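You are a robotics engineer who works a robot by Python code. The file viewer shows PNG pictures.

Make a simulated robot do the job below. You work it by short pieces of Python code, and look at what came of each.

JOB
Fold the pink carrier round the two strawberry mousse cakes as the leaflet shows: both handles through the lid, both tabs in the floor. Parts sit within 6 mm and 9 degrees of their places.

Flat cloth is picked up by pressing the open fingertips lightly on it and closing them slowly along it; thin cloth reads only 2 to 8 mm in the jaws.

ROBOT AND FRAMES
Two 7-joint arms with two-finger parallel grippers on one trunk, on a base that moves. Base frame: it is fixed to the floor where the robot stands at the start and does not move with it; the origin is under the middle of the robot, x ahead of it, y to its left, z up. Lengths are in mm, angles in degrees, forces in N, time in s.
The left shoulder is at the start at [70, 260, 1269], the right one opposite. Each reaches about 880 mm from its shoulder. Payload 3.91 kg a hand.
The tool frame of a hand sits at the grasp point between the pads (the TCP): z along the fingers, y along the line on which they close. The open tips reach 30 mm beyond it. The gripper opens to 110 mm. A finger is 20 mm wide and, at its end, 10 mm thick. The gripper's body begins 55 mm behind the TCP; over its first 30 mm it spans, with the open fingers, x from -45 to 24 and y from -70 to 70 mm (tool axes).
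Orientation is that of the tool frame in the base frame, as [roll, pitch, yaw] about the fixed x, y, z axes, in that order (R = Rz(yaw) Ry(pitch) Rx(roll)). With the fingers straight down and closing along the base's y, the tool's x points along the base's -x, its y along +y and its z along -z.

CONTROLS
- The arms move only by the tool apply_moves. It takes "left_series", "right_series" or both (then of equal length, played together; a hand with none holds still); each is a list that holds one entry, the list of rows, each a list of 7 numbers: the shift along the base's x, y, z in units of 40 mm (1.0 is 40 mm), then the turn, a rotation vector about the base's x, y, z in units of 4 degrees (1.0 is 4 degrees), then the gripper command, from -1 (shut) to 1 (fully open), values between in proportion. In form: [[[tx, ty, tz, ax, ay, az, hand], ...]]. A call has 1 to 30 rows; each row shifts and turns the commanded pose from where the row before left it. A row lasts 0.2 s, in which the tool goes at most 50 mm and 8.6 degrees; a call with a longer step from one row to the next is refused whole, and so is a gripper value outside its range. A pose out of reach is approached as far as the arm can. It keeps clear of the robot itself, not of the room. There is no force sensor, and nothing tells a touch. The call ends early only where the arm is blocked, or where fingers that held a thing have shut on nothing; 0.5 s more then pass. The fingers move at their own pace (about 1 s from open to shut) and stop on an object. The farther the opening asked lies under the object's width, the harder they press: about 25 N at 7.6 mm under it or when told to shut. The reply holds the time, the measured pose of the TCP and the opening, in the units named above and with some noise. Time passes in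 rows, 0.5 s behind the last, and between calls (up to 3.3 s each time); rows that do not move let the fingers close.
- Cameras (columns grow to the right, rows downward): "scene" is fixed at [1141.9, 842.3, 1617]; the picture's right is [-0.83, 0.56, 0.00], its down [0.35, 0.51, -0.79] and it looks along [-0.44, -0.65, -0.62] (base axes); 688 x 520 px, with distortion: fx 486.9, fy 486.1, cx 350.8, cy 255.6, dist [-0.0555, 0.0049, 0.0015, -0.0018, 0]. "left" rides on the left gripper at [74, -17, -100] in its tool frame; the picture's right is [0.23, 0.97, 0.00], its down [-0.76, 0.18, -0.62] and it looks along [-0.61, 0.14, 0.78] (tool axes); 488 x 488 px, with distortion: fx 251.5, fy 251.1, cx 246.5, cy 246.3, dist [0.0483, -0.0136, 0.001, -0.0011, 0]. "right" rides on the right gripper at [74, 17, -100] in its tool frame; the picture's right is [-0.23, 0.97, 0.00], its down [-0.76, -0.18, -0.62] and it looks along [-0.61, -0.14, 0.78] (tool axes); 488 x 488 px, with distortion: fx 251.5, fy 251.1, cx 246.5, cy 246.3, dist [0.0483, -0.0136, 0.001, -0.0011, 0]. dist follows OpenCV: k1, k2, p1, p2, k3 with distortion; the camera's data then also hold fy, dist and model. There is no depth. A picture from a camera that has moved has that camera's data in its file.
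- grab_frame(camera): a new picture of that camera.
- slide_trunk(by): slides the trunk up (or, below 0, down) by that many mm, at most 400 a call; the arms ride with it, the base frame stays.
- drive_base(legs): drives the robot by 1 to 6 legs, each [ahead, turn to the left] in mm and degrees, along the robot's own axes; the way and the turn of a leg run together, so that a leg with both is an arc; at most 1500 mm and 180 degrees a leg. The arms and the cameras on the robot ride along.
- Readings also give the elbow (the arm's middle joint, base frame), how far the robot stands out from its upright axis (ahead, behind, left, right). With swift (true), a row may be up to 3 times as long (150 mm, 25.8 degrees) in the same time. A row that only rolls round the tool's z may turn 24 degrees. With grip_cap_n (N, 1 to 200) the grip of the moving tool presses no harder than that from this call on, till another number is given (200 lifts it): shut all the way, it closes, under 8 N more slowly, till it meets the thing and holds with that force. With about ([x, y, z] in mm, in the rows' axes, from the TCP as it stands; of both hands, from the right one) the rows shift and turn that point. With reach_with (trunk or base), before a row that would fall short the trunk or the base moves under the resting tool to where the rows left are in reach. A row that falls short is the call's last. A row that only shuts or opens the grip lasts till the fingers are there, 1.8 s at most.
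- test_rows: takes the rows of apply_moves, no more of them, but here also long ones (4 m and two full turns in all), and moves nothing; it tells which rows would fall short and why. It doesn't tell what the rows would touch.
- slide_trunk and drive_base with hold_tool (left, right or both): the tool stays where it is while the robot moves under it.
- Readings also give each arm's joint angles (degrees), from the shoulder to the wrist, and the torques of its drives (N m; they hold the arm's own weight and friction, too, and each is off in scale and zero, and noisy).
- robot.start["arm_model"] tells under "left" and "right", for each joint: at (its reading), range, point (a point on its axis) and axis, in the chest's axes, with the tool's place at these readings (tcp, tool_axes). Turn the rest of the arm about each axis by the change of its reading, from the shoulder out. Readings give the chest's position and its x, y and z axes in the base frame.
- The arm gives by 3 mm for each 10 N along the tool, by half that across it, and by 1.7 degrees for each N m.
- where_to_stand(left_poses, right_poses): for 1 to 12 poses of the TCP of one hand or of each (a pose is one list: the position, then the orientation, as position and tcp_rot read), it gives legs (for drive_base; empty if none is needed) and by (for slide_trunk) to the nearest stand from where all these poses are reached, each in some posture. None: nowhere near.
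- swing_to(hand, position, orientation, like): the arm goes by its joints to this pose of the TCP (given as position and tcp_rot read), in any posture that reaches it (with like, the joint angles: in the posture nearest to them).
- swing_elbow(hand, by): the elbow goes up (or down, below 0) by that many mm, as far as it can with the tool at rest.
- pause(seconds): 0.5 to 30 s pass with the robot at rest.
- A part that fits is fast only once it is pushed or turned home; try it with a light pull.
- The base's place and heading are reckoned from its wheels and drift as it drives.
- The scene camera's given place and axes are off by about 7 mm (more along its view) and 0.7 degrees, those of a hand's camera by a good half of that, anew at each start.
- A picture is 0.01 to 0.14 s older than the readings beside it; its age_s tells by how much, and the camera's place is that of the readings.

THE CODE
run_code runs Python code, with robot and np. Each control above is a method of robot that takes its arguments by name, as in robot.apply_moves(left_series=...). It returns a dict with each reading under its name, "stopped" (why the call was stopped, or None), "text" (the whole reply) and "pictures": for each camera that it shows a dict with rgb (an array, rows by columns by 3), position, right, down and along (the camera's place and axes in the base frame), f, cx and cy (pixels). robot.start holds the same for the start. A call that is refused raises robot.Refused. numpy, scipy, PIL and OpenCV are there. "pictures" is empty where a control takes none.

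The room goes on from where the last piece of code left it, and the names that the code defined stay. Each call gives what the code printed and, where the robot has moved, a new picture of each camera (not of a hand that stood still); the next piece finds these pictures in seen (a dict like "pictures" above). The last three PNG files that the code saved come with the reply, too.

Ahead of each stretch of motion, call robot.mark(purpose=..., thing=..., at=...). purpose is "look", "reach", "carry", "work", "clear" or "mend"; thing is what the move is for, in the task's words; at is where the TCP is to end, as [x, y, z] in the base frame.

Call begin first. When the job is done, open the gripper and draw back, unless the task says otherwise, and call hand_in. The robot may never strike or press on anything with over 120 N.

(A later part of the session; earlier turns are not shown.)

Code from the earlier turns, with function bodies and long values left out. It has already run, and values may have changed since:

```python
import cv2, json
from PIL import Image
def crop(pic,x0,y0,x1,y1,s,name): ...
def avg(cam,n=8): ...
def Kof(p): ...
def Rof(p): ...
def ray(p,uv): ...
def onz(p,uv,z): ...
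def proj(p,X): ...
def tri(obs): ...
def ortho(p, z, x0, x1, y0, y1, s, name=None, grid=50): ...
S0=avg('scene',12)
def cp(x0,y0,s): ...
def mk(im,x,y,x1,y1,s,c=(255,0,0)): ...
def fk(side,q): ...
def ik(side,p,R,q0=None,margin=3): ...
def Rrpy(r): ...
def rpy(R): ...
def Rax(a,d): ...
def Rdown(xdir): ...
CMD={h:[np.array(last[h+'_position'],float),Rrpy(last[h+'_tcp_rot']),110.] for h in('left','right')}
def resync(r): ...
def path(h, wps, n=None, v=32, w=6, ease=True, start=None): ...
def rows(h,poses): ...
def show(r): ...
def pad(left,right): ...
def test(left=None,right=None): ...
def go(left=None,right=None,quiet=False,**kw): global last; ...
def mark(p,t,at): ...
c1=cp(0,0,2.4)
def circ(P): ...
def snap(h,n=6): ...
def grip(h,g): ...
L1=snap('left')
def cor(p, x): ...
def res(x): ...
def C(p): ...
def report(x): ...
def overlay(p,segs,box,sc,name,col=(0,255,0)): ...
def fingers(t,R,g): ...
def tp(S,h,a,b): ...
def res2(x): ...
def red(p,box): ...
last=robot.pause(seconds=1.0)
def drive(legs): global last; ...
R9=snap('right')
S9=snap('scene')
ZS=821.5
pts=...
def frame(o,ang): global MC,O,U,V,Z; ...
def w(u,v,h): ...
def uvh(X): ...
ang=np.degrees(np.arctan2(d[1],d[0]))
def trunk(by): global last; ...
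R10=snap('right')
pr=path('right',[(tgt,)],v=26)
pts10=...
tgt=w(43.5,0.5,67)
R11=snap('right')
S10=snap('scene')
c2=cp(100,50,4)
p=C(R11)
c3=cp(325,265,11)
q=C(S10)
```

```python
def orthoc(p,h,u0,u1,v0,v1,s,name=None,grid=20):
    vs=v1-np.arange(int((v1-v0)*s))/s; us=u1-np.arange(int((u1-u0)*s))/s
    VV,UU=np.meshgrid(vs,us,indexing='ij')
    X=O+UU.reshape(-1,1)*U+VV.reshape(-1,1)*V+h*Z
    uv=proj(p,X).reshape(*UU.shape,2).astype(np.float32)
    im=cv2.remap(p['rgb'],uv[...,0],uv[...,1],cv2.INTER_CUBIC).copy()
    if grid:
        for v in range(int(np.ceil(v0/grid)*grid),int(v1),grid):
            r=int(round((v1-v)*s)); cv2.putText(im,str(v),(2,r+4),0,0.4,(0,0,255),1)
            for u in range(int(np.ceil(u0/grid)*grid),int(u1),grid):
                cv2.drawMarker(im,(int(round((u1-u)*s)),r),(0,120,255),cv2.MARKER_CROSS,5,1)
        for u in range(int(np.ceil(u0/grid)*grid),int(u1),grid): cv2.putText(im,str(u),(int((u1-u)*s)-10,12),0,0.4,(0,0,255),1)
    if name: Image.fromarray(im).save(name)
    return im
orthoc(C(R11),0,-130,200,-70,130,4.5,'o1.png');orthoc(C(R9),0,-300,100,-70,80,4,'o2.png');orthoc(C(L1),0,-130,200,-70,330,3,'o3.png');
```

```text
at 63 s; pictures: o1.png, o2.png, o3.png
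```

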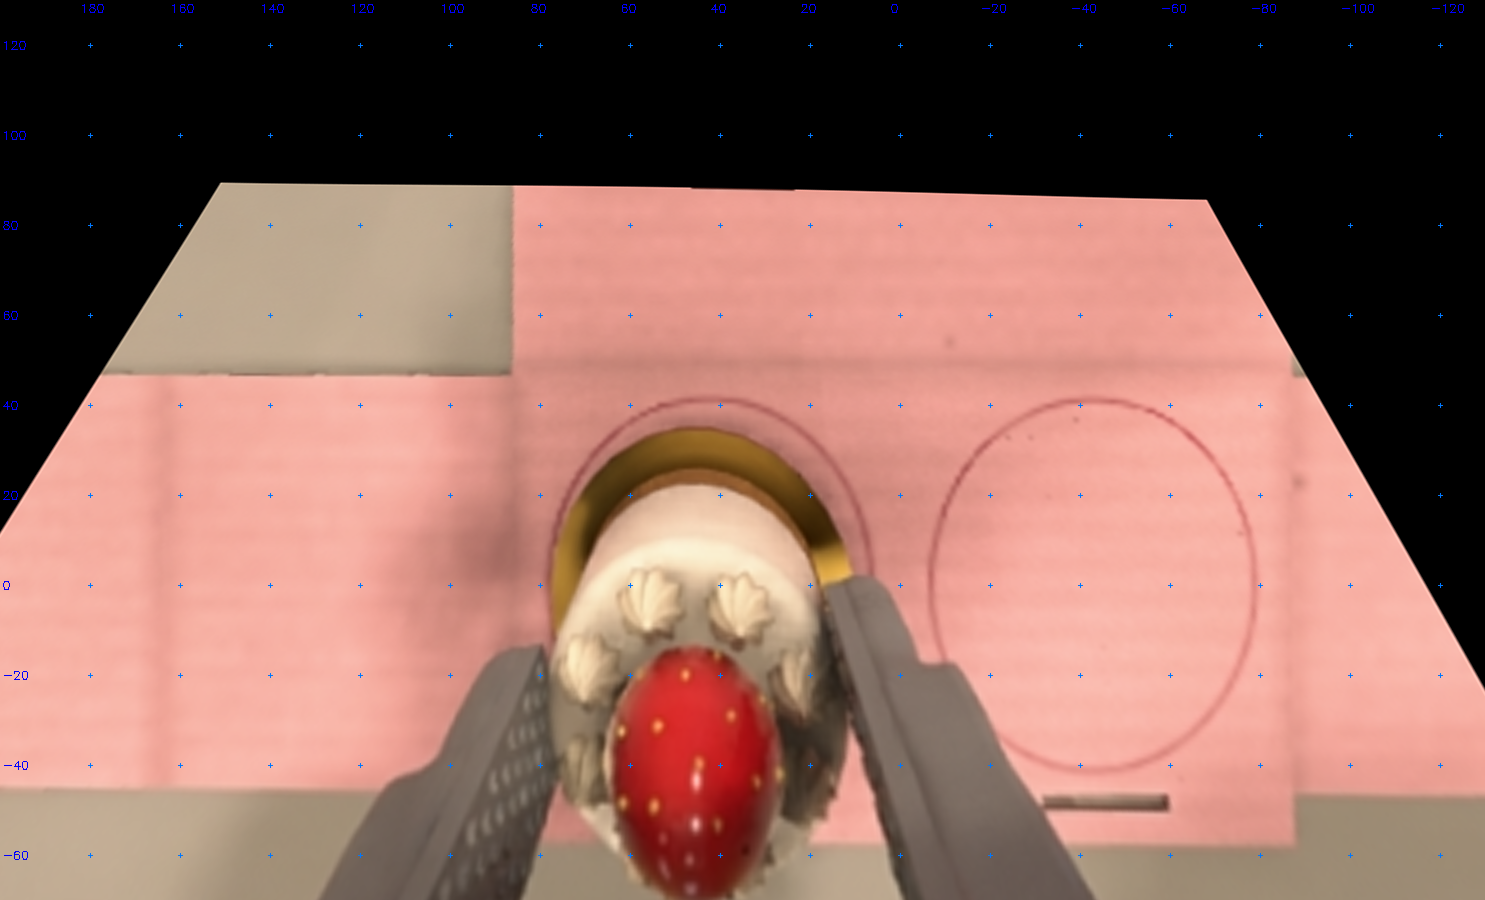

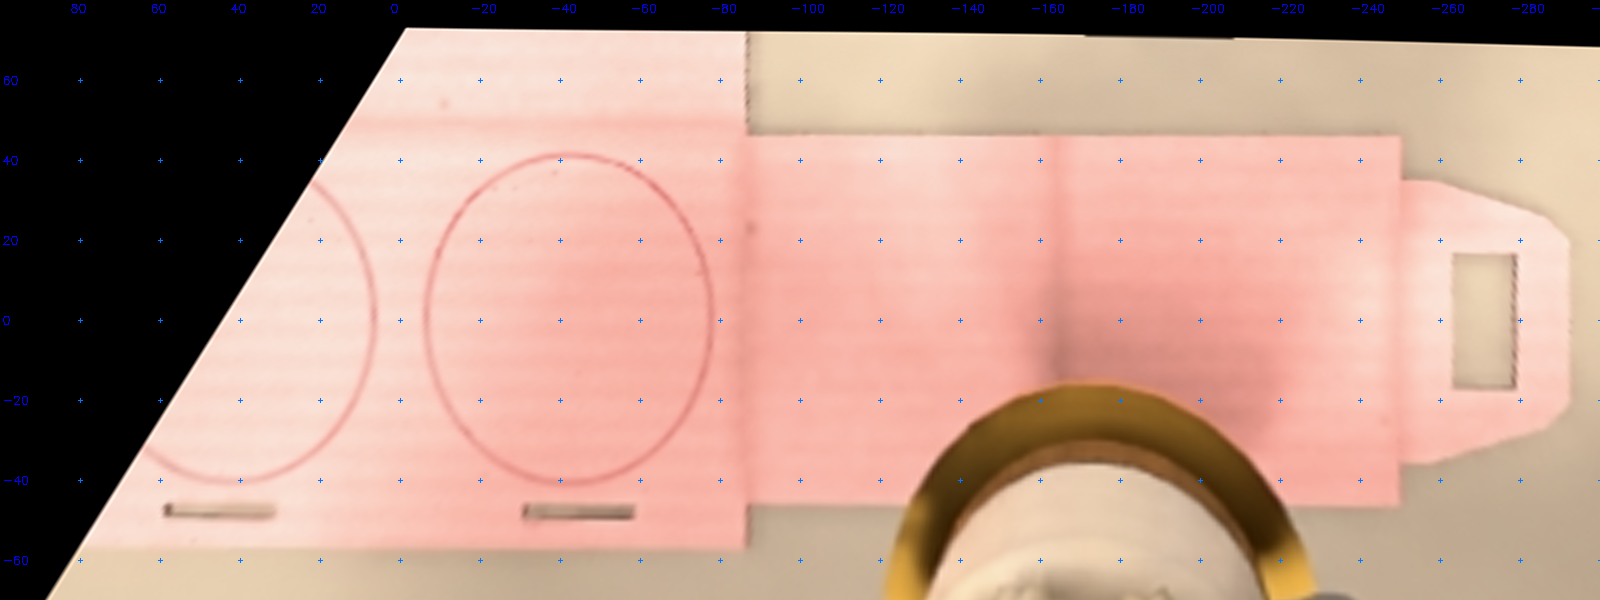

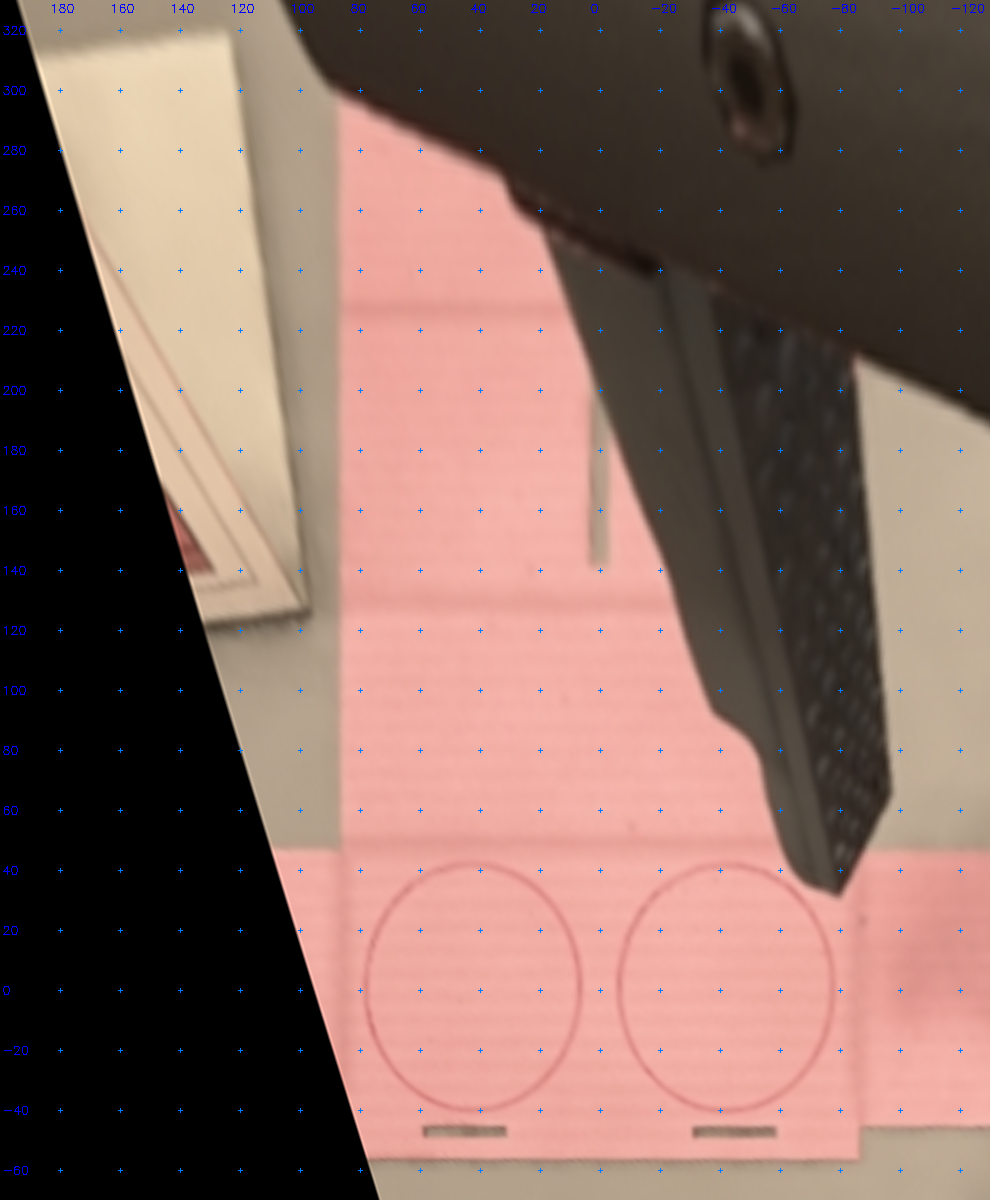

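```python
tgt=CMD['right'][0]-1.8*U+1.5*V-4*Z
mark('carry','strawberry mousse cake',tgt)
pr=path('right',[(tgt,)],n=3)
go(right=pr+[[tgt,CMD['right'][1],74]])
R12=snap('right')
A=np.array([507.5,-186.,863.])
print(onz(C(S9),red(S9,(322,180,345,210)),877))
mark('reach','strawberry mousse cake',A)
pr=path('right',[(tgt+[0,0,55],None,76),(tgt+[-30,-30,85],None,82),(A+[0,0,100],Rdown(-55),82)],v=36)
test(right=pr);go(right=pr)
R13=snap('right');S11=snap('scene');crop(R13,0,0,488,488,2.4,'r.png');crop(S11,325,265,415,355,11,'s.png');orthoc(C(R12),1,-30,120,-70,70,6,'o1.png');
```

```text
t 63.9 stopped: None
left [238.3, 441.9, 937.8] [180.0, 0.1, 129.0] gap 89.7 err [ 1.8  0.3 -1.2] q [111.2, 26.9, -115.9, 118.4, -67.1, 9.3, 88.9] tq [19.06, -1.56, 9.27, 0.21, -0.17, -0.23, 0.06]
right [700.3, 229.4, 882.2] [-179.9, -0.1, -50.8] gap 74.1 err [ 1.3 -1.7 -2.3] q [96.4, 9.3, -129.4, 41.7, -67.1, 32.1, 36.7] tq [30.28, 0.13, 3.3, -3.67, -0.02, 0.09, -0.1]
[ 508.07195131 -193.56301408  877.        ]
right hand would fall short: row 17 (row 17: joint 3, 4, 5 at its end (1 is at the shoulder); short by 24.0 mm and 0.0 degrees; another posture of the arm reaches the last pose; with reach_with the robot looks for a place from which the rows are in reach)
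t 67.8 stopped: None
left [238.6, 442.0, 937.7] [-179.9, 0.1, 129.0] gap 89.7 err [ 2.1  0.4 -1.3] q [111.3, 27.0, -115.9, 118.4, -67.2, 9.4, 88.9] tq [18.68, -1.65, 9.44, 0.18, -0.16, -0.22, 0.04]
right [512.0, -163.1, 961.2] [179.9, -0.2, -54.7] gap 81.3 err [ 4.5 22.9 -1.8] q [151.6, 77.4, -146.9, 143.8, -83.6, 9.7, 64.6] tq [9.23, -14.23, 6.02, -1.13, 0.06, 0.0, -0.01]
at 68 s; pictures: scene, right, r.png, s.png, o1.png
```

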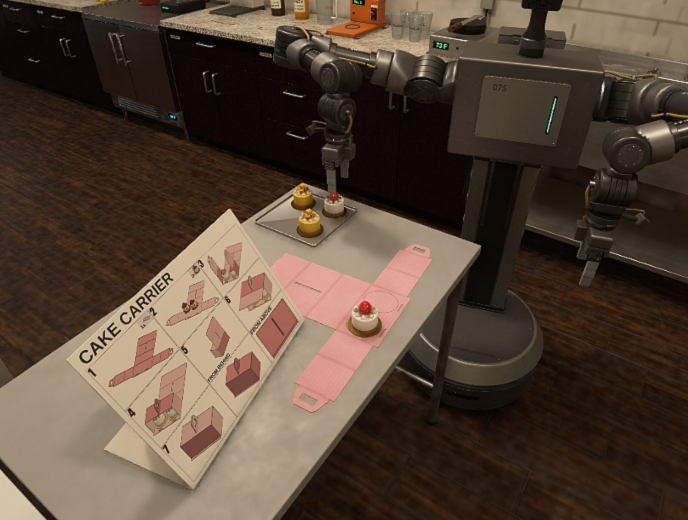

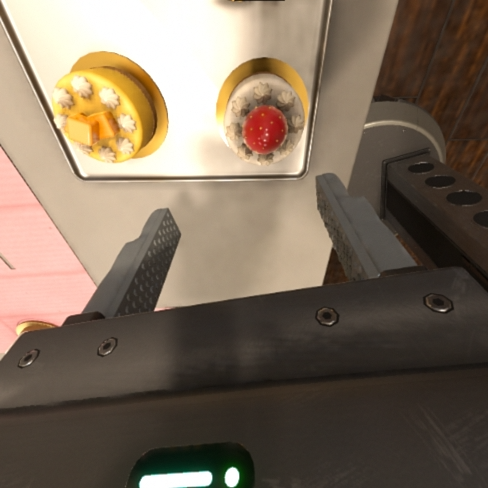

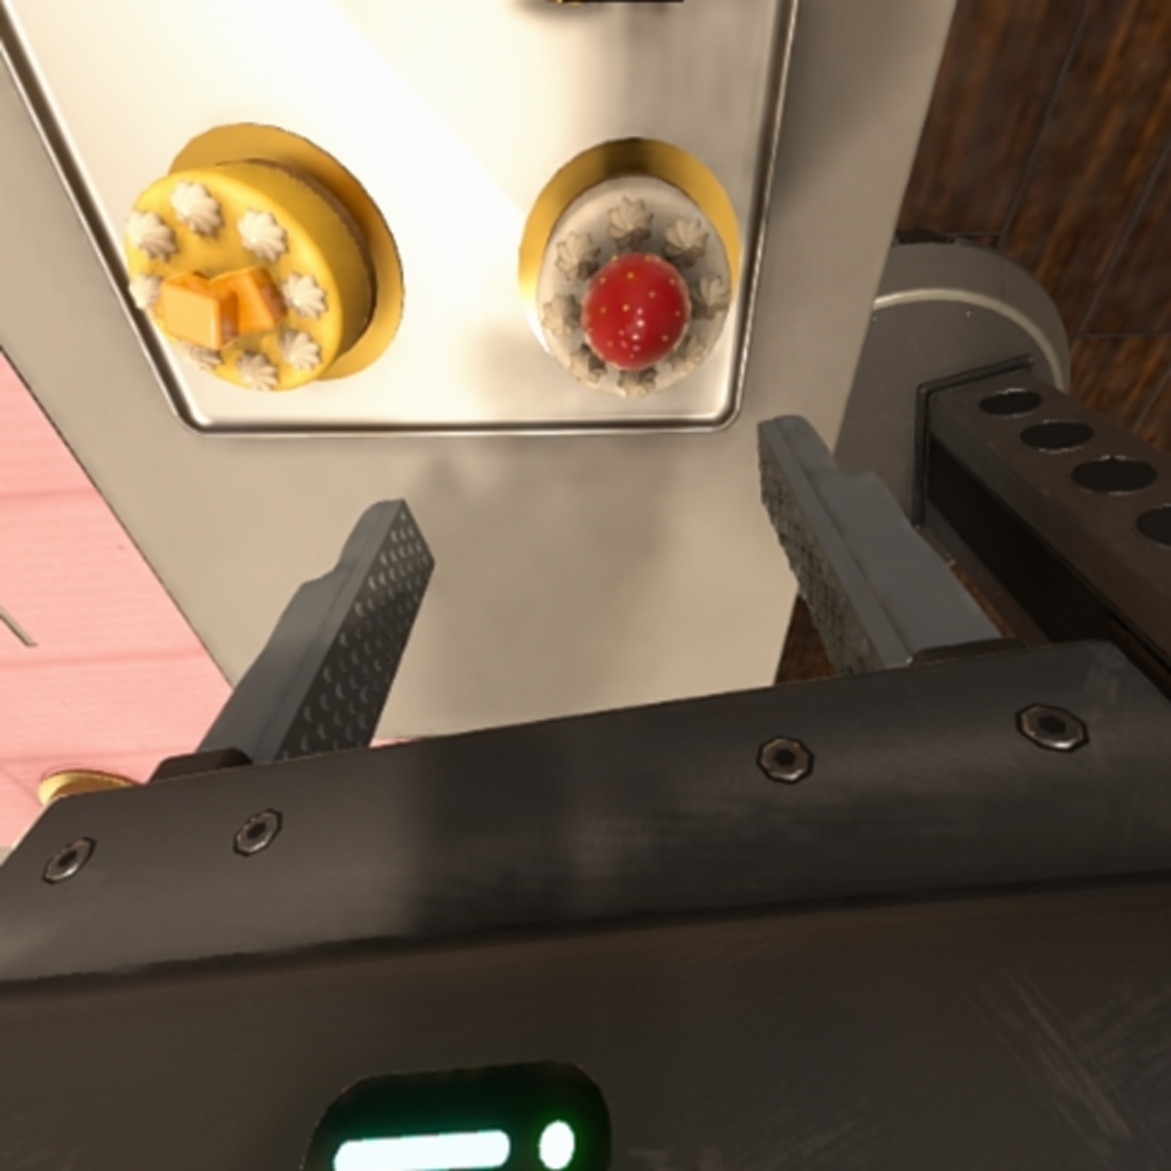

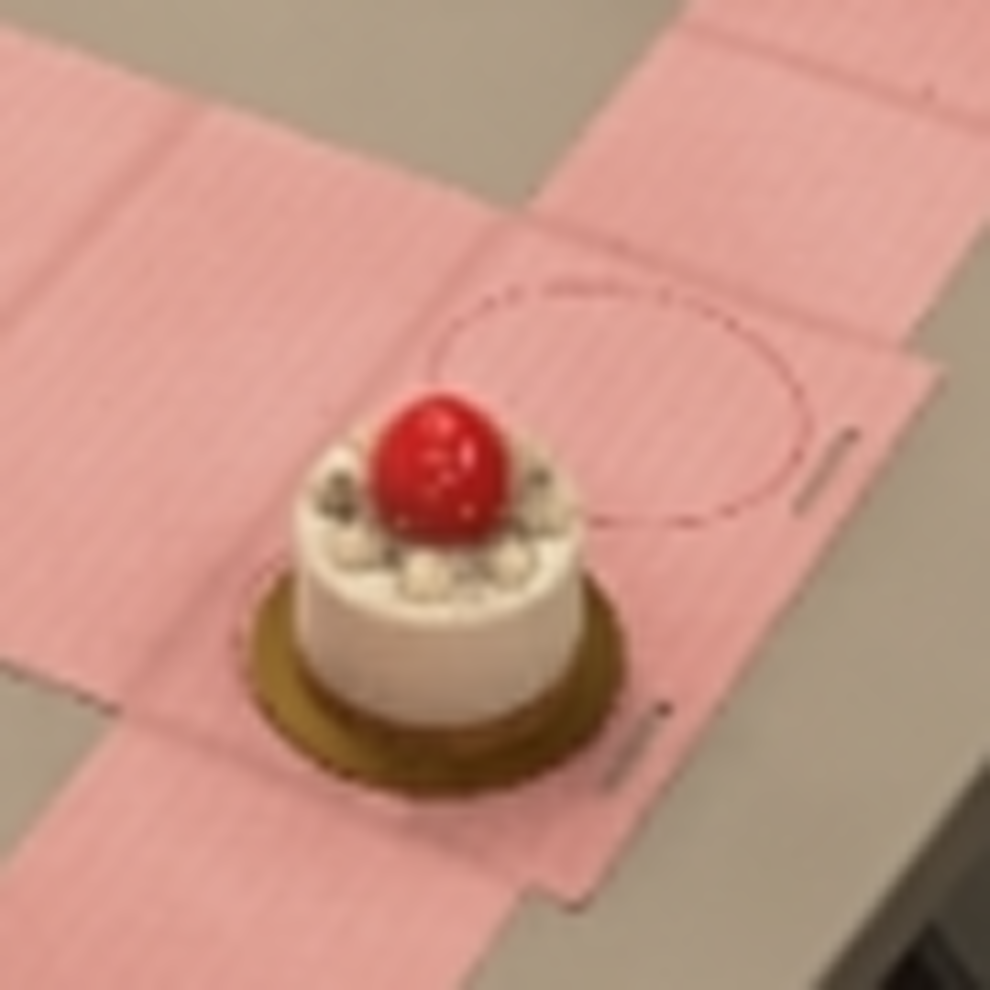

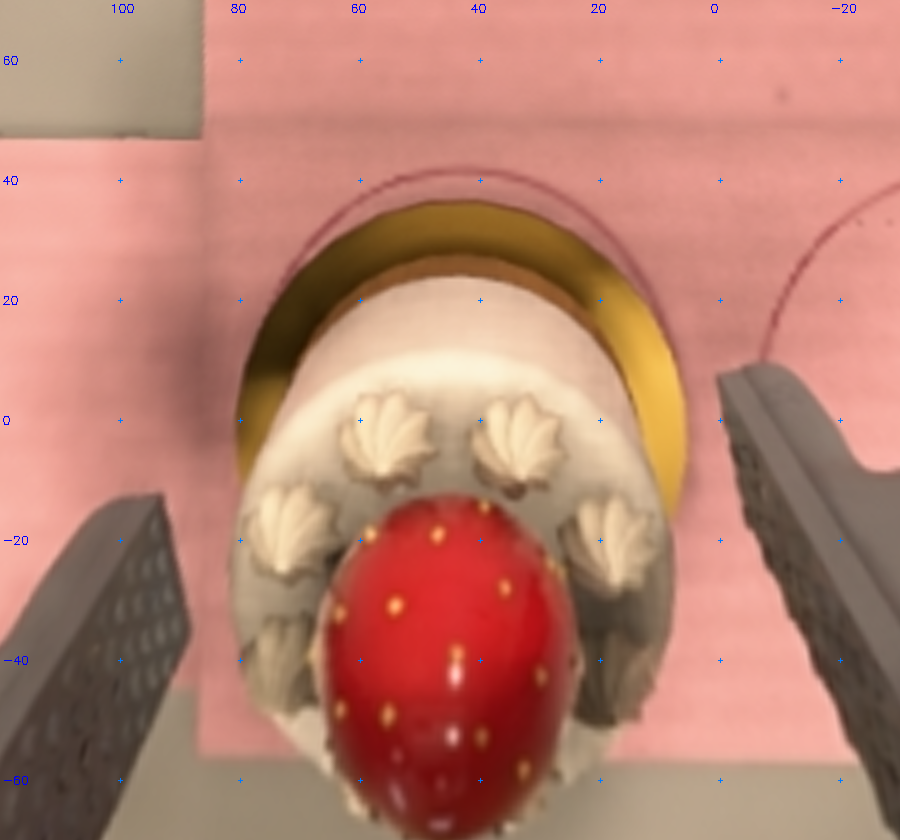

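```python
print(last['text'][-500:])
print(onz(C(R13),red(R13,(230,90,310,170)),877),circ([onz(C(R13),c1(*uv),824) for uv in[(519,275),(533,205),(575,157),(635,137),(695,157),(730,205),(740,250),(530,325)]]))
A=np.array([511,-190.,864.])
save=list(CMD['right'])
CMD['right'][0]=np.array(last['right_position'],float)
test(right=path('right',[(A+[0,0,65],),(A,)],v=22))
CMD['right']=save
def toch(p,R,r=None,dz=0):
    r=r or last;Ax=np.array(r['chest axes']);c=np.array(r['chest position'])+[0,0,dz]
    return Ax@(np.array(p)-c),Ax@R
for dz in(0,60,100,140):
    for hh in(65,0):
        q,e=ik('right',*toch(A+[0,0,hh],Rdown(-55),dz=dz),last['right_joint angles']);print(dz,hh,q.round(),round(e,1))
```

```text
elbow: [503.9, -396.4, 1248.6]
right hand out of reach, approached as far as the arm can: row 17 (row 17: joint 3, 4, 5 at its end (1 is at the shoulder); short by 24.0 mm and 0.0 degrees)
right joints allow a turn about the tool's z of: [100.0, -230.0]
trunk travel left (down, up): [-685.0, 255.0]
robot x, y, heading: [-2.0, -4.2, 39.1]
stands out: [522.0, 284.0, 481.0, 701.0]
chest position: [0.1, 0.1, 1173.6]
chest axes: [[0.776, 0.6308, -0.0005], [-0.6308, 0.776, 0.0], [0.0004, 0.0003, 1.0]]
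[ 510.02120229 -194.30868237  877.        ] (array([ 508.2, -192.1]), np.float64(38.5))
right hand would fall short: row 1, 2 (row 1: joint 3, 4, 5 at its end (1 is at the shoulder); short by 13.0 mm and 0.0 degrees; another posture of the arm reaches the last pose; with reach_with the robot looks for a place from which the rows are in reach)
0 65 [ 139.   79. -144.  141.  -81.    2.   62.] 25.3
0 0 [ 129.   86. -144.  138.  -78.   -9.   54.] 0.0
60 65 [ 131.   86. -144.  138.  -79.   -8.   54.] 0.0
60 0 [ 112.   82. -144.  131.  -63.  -18.   48.] 0.0
100 65 [ 119.   84. -144.  134.  -69.  -15.   50.] 0.0
100 0 [ 102.   78. -144.  127.  -53.  -21.   44.] 0.0
140 65 [ 108.   81. -144.  130.  -59.  -20.   46.] 0.0
140 0 [  93.   74. -144.  121.  -43.  -23.   40.] 0.0
at 68 s; pictures: scene
```

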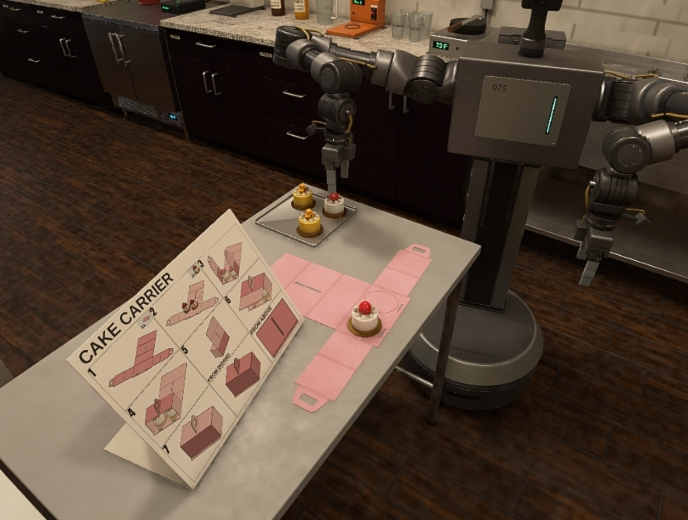

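```python
A=np.array([509,-193.,864.5])
mark('reach','strawberry mousse cake',A)
last=robot.slide_trunk(by=95,hold_tool='right');show(last)
CMD['right'][0]=np.array(last['right_position'],float);CMD['left'][0]=np.array(last['left_position'],float)
R13=snap('right');print(onz(C(R13),red(R13,(200,90,310,190)),877))
test(right=path('right',[(A+[0,0,65],),(A,)],v=22))
```

```text
t 69.7 stopped: None
left [237.6, 442.3, 1033.4] [180.0, 0.1, 129.0] gap 89.7 err [ 1.1  0.7 94.4] q [111.0, 27.0, -115.7, 118.2, -67.4, 9.2, 88.8] tq [18.07, -0.94, 9.11, 0.14, -0.14, -0.25, 0.01]
right [511.0, -163.4, 962.0] [179.8, -0.2, -54.7] gap 81.3 err [ 3.5 22.6 -1. ] q [127.5, 77.0, -147.5, 138.0, -70.2, -9.8, 59.0] tq [11.25, -9.15, 6.08, 0.81, -0.16, 0.04, -0.08]
[ 509.32519755 -193.65904709  877.        ]
every row is in reach
at 70 s; pictures: scene, left
```

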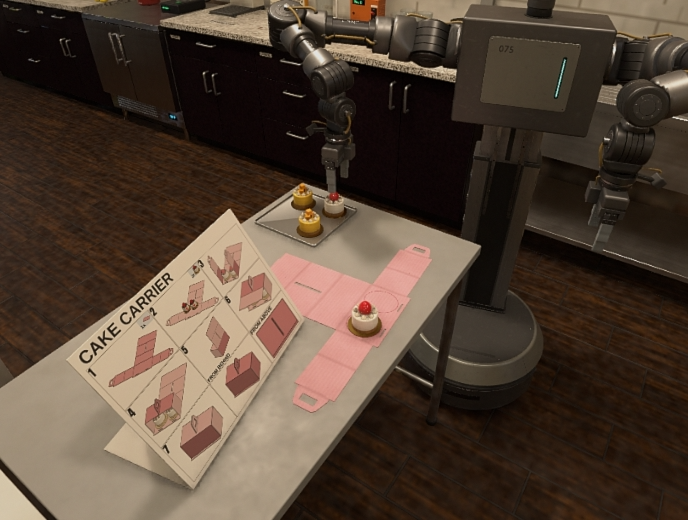

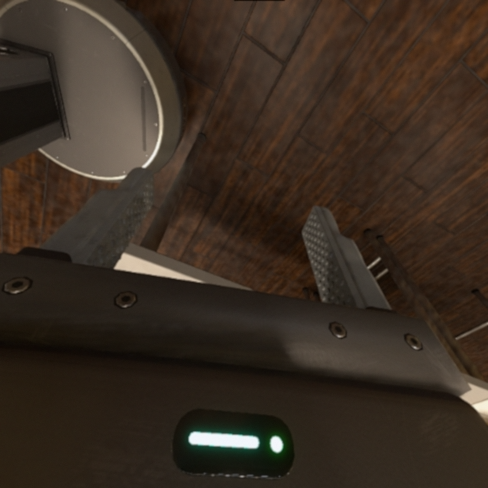

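```python
A=np.array([509.2,-193.4,864.8])
mark('reach','strawberry mousse cake',A)
pr=path('right',[(A+[0,0,68],Rdown(-42.5),82),(A,None,76)],v=20)
go(right=pr,grip_cap_n=4)
R14=snap('right');crop(R14,110,80,360,320,4,'r.png')
print(((onz(C(R14),red(R14,(200,200,320,300)),877)-R14['tcp'][0])@R14['tcp'][1]).round(1))
```

```text
t 71.6 stopped: None
left [237.4, 441.9, 1033.6] [180.0, 0.1, 129.0] gap 89.7 err [-0.2 -0.4  0.2] q [111.1, 27.0, -115.7, 118.4, -67.4, 9.3, 88.9] tq [19.11, -1.3, 9.74, 0.63, -0.25, -0.13, 0.1]
right [510.2, -193.3, 864.7] [180.0, -0.3, -42.6] gap 77.1 err [ 1.   0.1 -0.1] q [89.2, 81.7, -126.5, 127.2, -59.0, -21.7, 31.2] tq [10.23, 1.13, 5.02, 2.27, -0.13, 0.13, -0.11]
[ -0.   -0.2 -12.3]
at 72 s; pictures: scene, right, r.png
```

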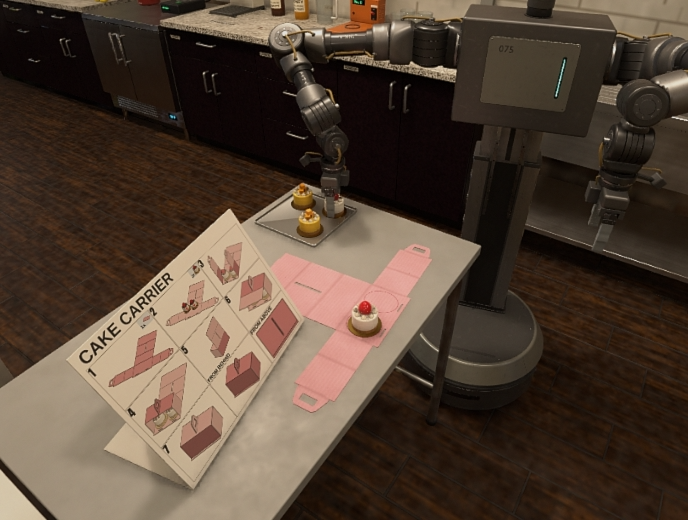

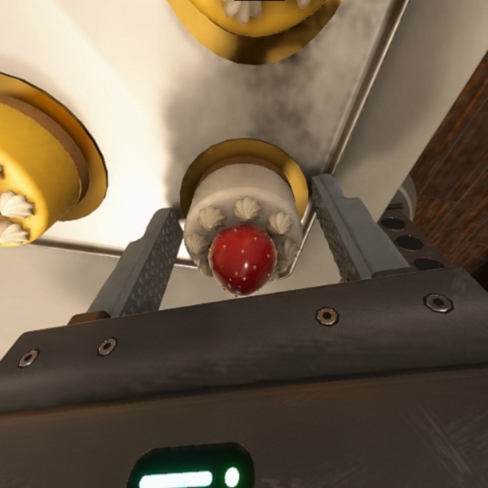

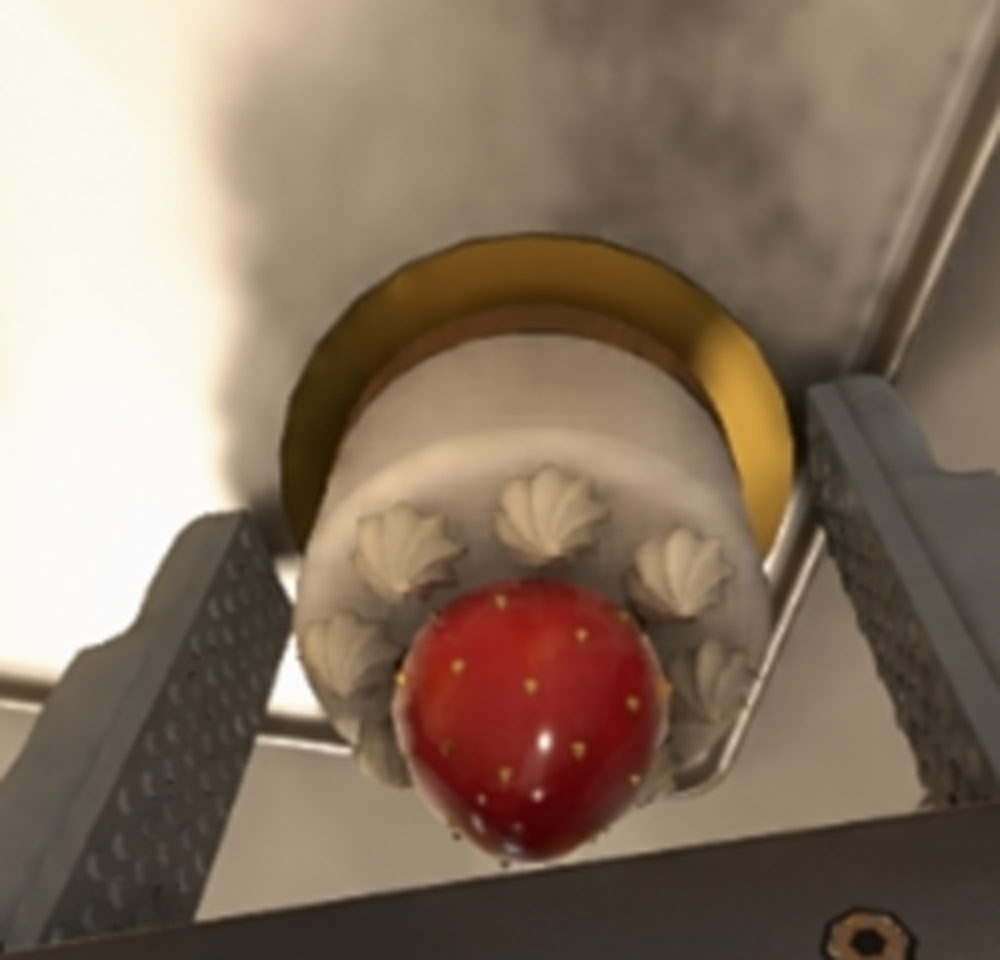

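```python
go(right=grip('right',0),grip_cap_n=4)
R15=snap('right')
mark('carry','strawberry mousse cake',w(-42.3,0.5,48))
go(right=path('right',[(A+[0,0,26],)],n=2,ease=False),grip_cap_n=4)
R16=snap('right')
print(red(R15,(180,100,320,300)),red(R16,(180,100,320,300)))
im=np.hstack([p['rgb'][115:315,145:335] for p in(R15,R16)]);crop(im,0,0,380,200,4,'r.png')
```

```text
t 74.4 stopped: None
left [237.2, 442.0, 1033.8] [180.0, 0.1, 129.0] gap 89.7 err [-0.4 -0.3  0.4] q [111.2, 27.0, -115.6, 118.4, -67.4, 9.3, 88.9] tq [18.7, -1.52, 9.5, 0.4, -0.18, -0.19, 0.06]
right [510.1, -193.4, 864.7] [179.7, -0.1, -42.4] gap 53.2 err [ 0.9  0.  -0.1] q [89.1, 81.7, -126.5, 127.1, -59.0, -21.5, 30.8] tq [9.65, 0.52, 4.86, 1.86, -0.02, -0.08, -0.12]
t 75.4 stopped: None
left [237.6, 442.0, 1033.7] [180.0, 0.1, 129.0] gap 89.7 err [ 0.  -0.3  0.3] q [111.2, 27.0, -115.6, 118.4, -67.4, 9.3, 88.9] tq [18.67, -1.31, 9.47, 0.23, -0.16, -0.19, 0.05]
right [511.3, -192.0, 891.0] [179.6, 0.0, -42.4] gap 52.1 err [2.1 1.4 0.2] q [92.6, 83.7, -123.7, 130.2, -65.4, -19.1, 33.6] tq [9.02, -0.61, 5.71, 1.45, 0.07, -0.07, -0.09]
(241.9046231213212, 256.2664723698497) (241.7725517320883, 256.37886909908354)
at 75 s; pictures: scene, right, r.png
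```

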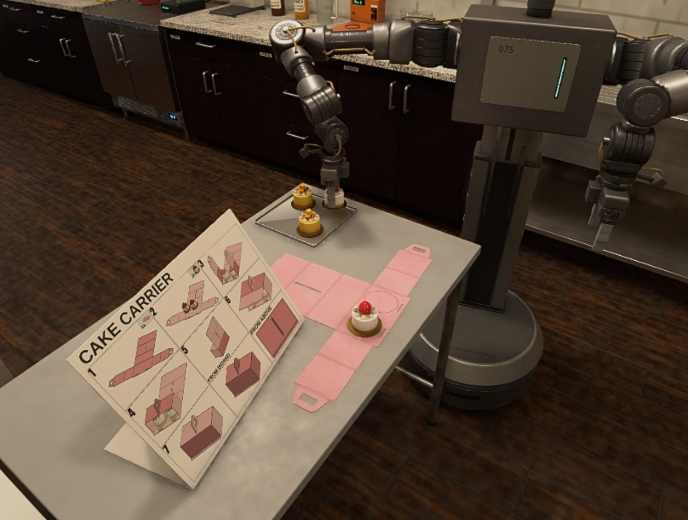

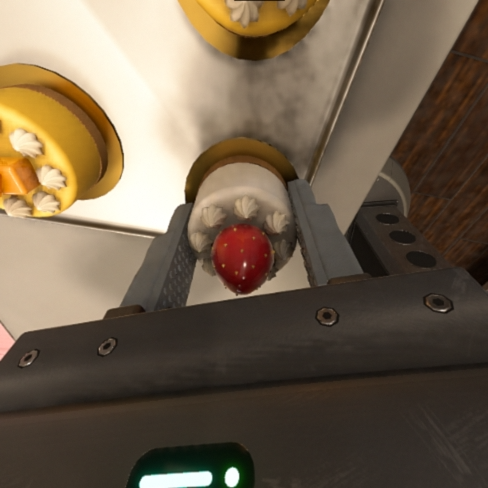

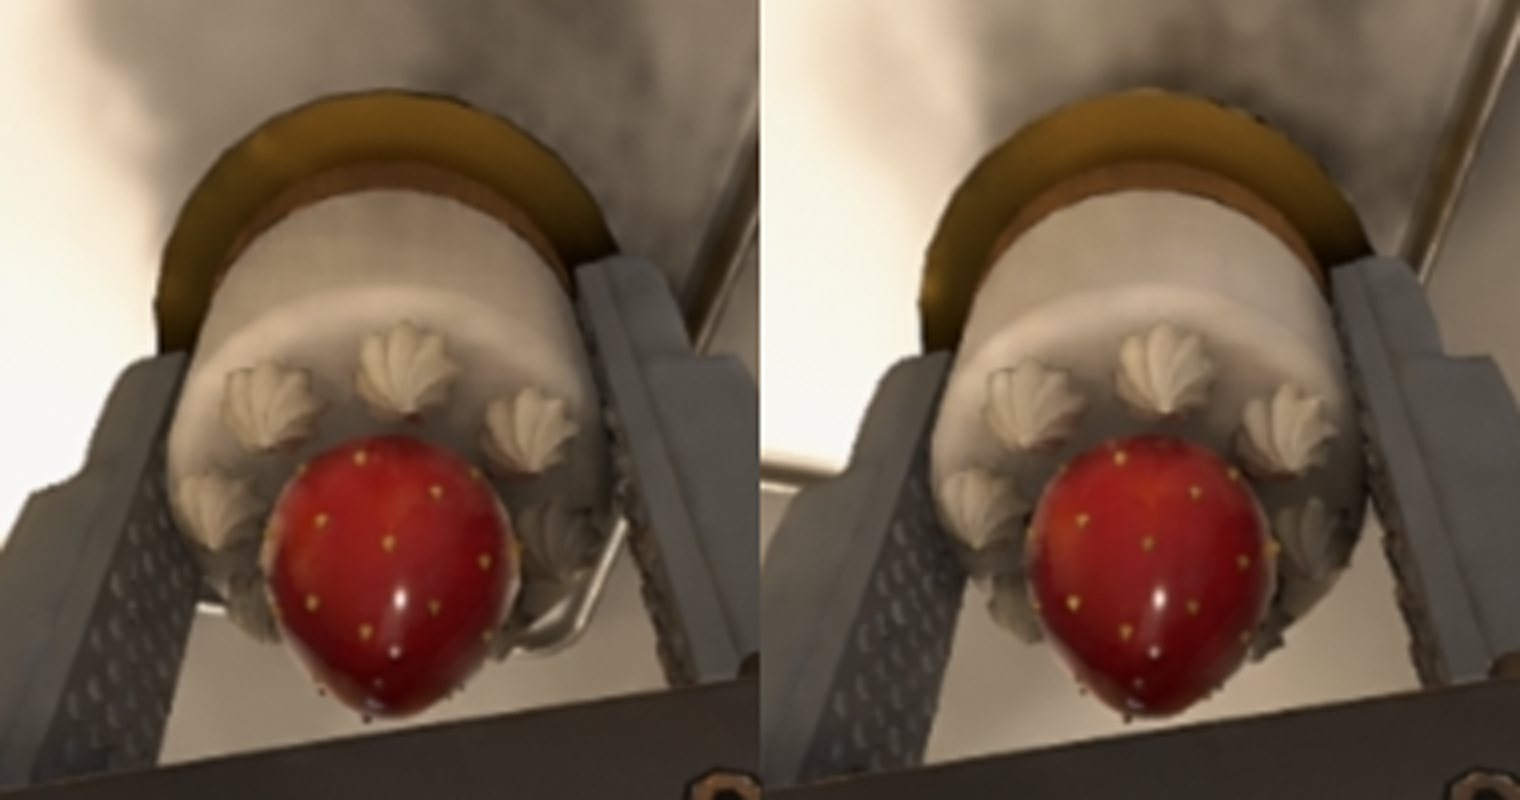

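```python
def okrows(left=None,right=None):
    D,n=pad(left,right)
    if n>30:
        idx=np.linspace(0,n-1,30).round().astype(int); D={h:[x[i] for i in idx] for h,x in D.items()}
    t=robot.test_rows(**{h+'_series':[rows(h,x)] for h,x in D.items()})['text']
    if 'every row is in reach' not in t: print(t);return False
    return True
def tgo(left=None,right=None,**kw):
    if not okrows(left,right): raise RuntimeError('not in reach')
    return go(left,right,**kw)
tgt=w(-43.5,0.5,48)
mark('carry','strawberry mousse cake',tgt)
tgo(right=path('right',[([540,-60,890],Rdown(-38)),(tgt+[-18,-45,12],Rdown(-28)),(tgt,)],v=30))
R17=snap('right');S12=snap('scene');orthoc(C(R17),0,-120,30,-70,70,6,'o1.png');crop(S12,335,245,425,345,10,'s.png')
print(uvh(R17['tcp'][0]),red(R17,(180,100,320,300)))
```

```text
t 79.1 stopped: None
left [237.6, 442.3, 1033.4] [-179.9, 0.1, 129.0] gap 89.7 err [0. 0. 0.] q [111.0, 27.0, -115.7, 118.4, -67.3, 9.2, 88.9] tq [19.2, -0.79, 9.59, 0.27, -0.16, -0.09, 0.02]
right [624.5, 194.7, 869.4] [-180.0, 0.0, -27.8] gap 50.1 err [ 2.   1.1 -0.1] q [86.0, 21.0, -114.0, 68.0, -64.9, 5.7, 26.0] tq [27.7, 1.43, 6.62, -0.19, -0.04, -0.1, -0.07]
[-41.22179318   0.39901466  47.9       ] (240.98693467336682, 243.62190954773868)
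at 79 s; pictures: scene, right, o1.png, s.png
```

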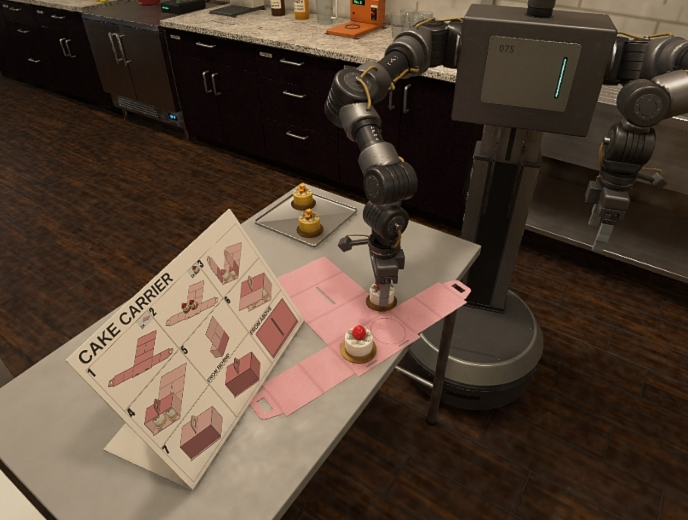

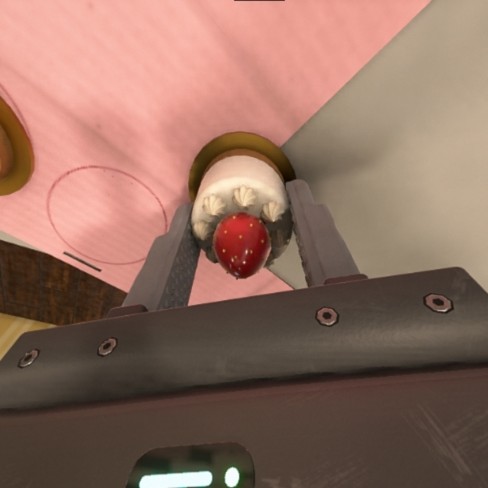

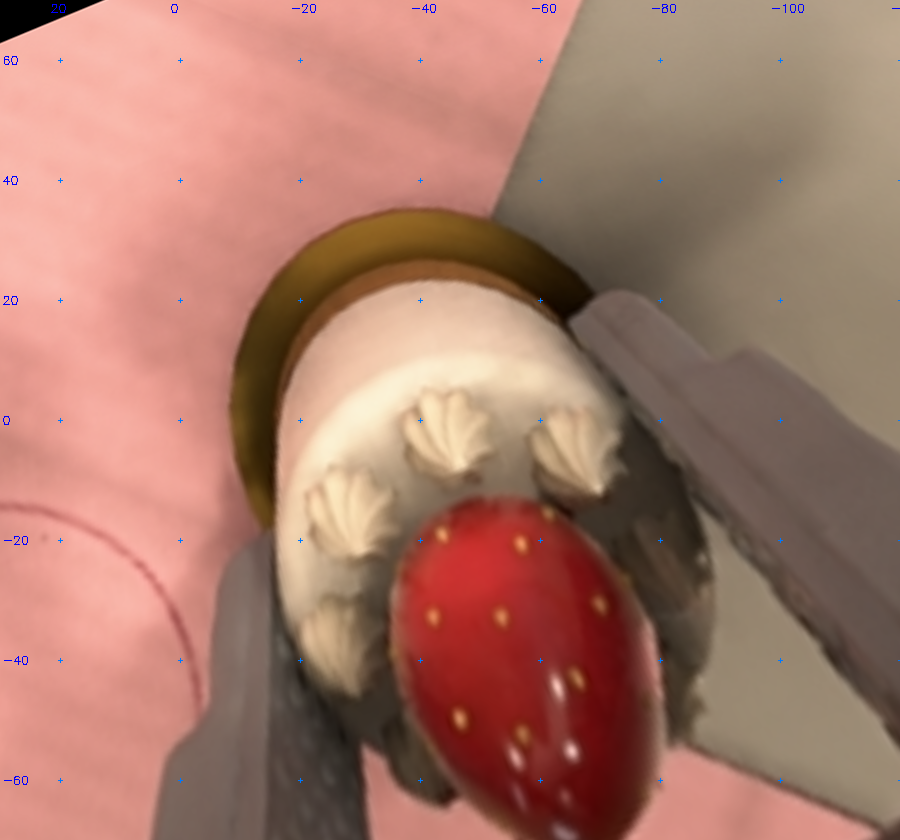

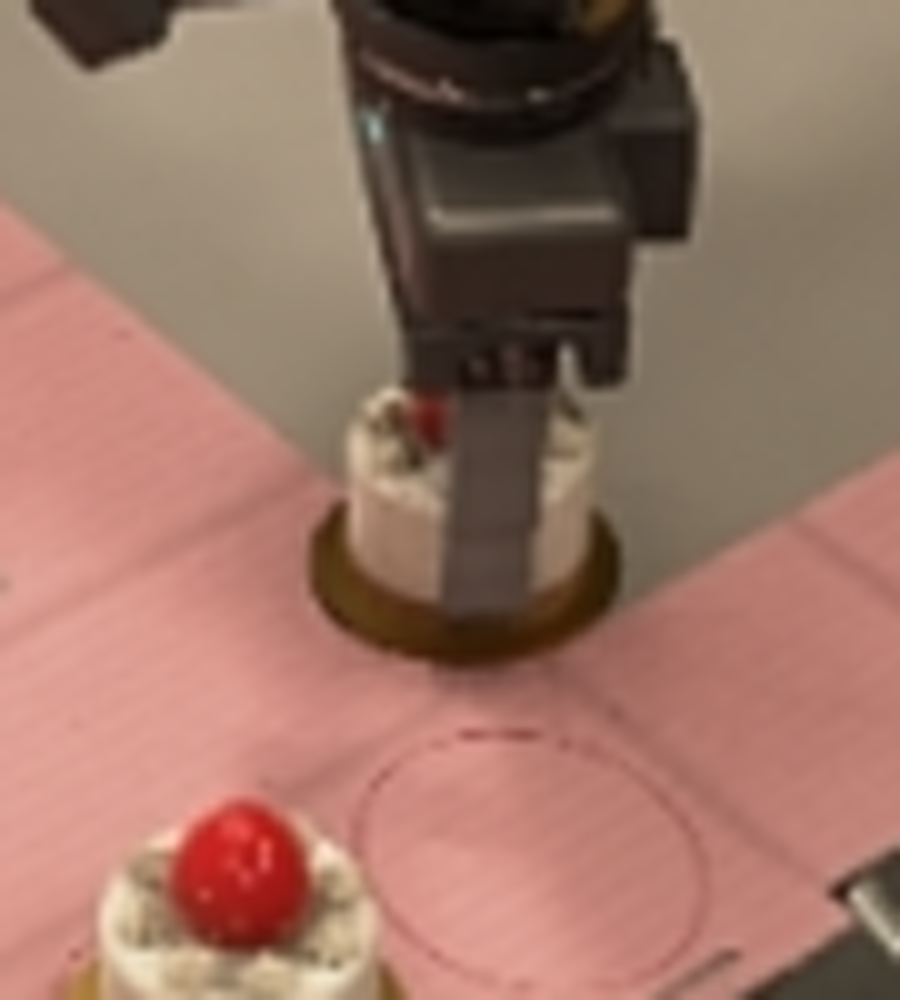

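```python
O0=O.copy();ANG0=ang
orthoc(C(S12),0,-400,420,-260,380,1.8,'o1.png',grid=50);orthoc(C(R17),0,-200,160,-200,130,4,'o2.png')
d=np.abs(S12['rgb'].astype(float)-S0['rgb']).sum(2);crop(np.clip(d*2,0,255).astype(np.uint8),50,170,490,500,2.5,'o3.png')
```

```text
at 79 s; pictures: o1.png, o2.png, o3.png
```

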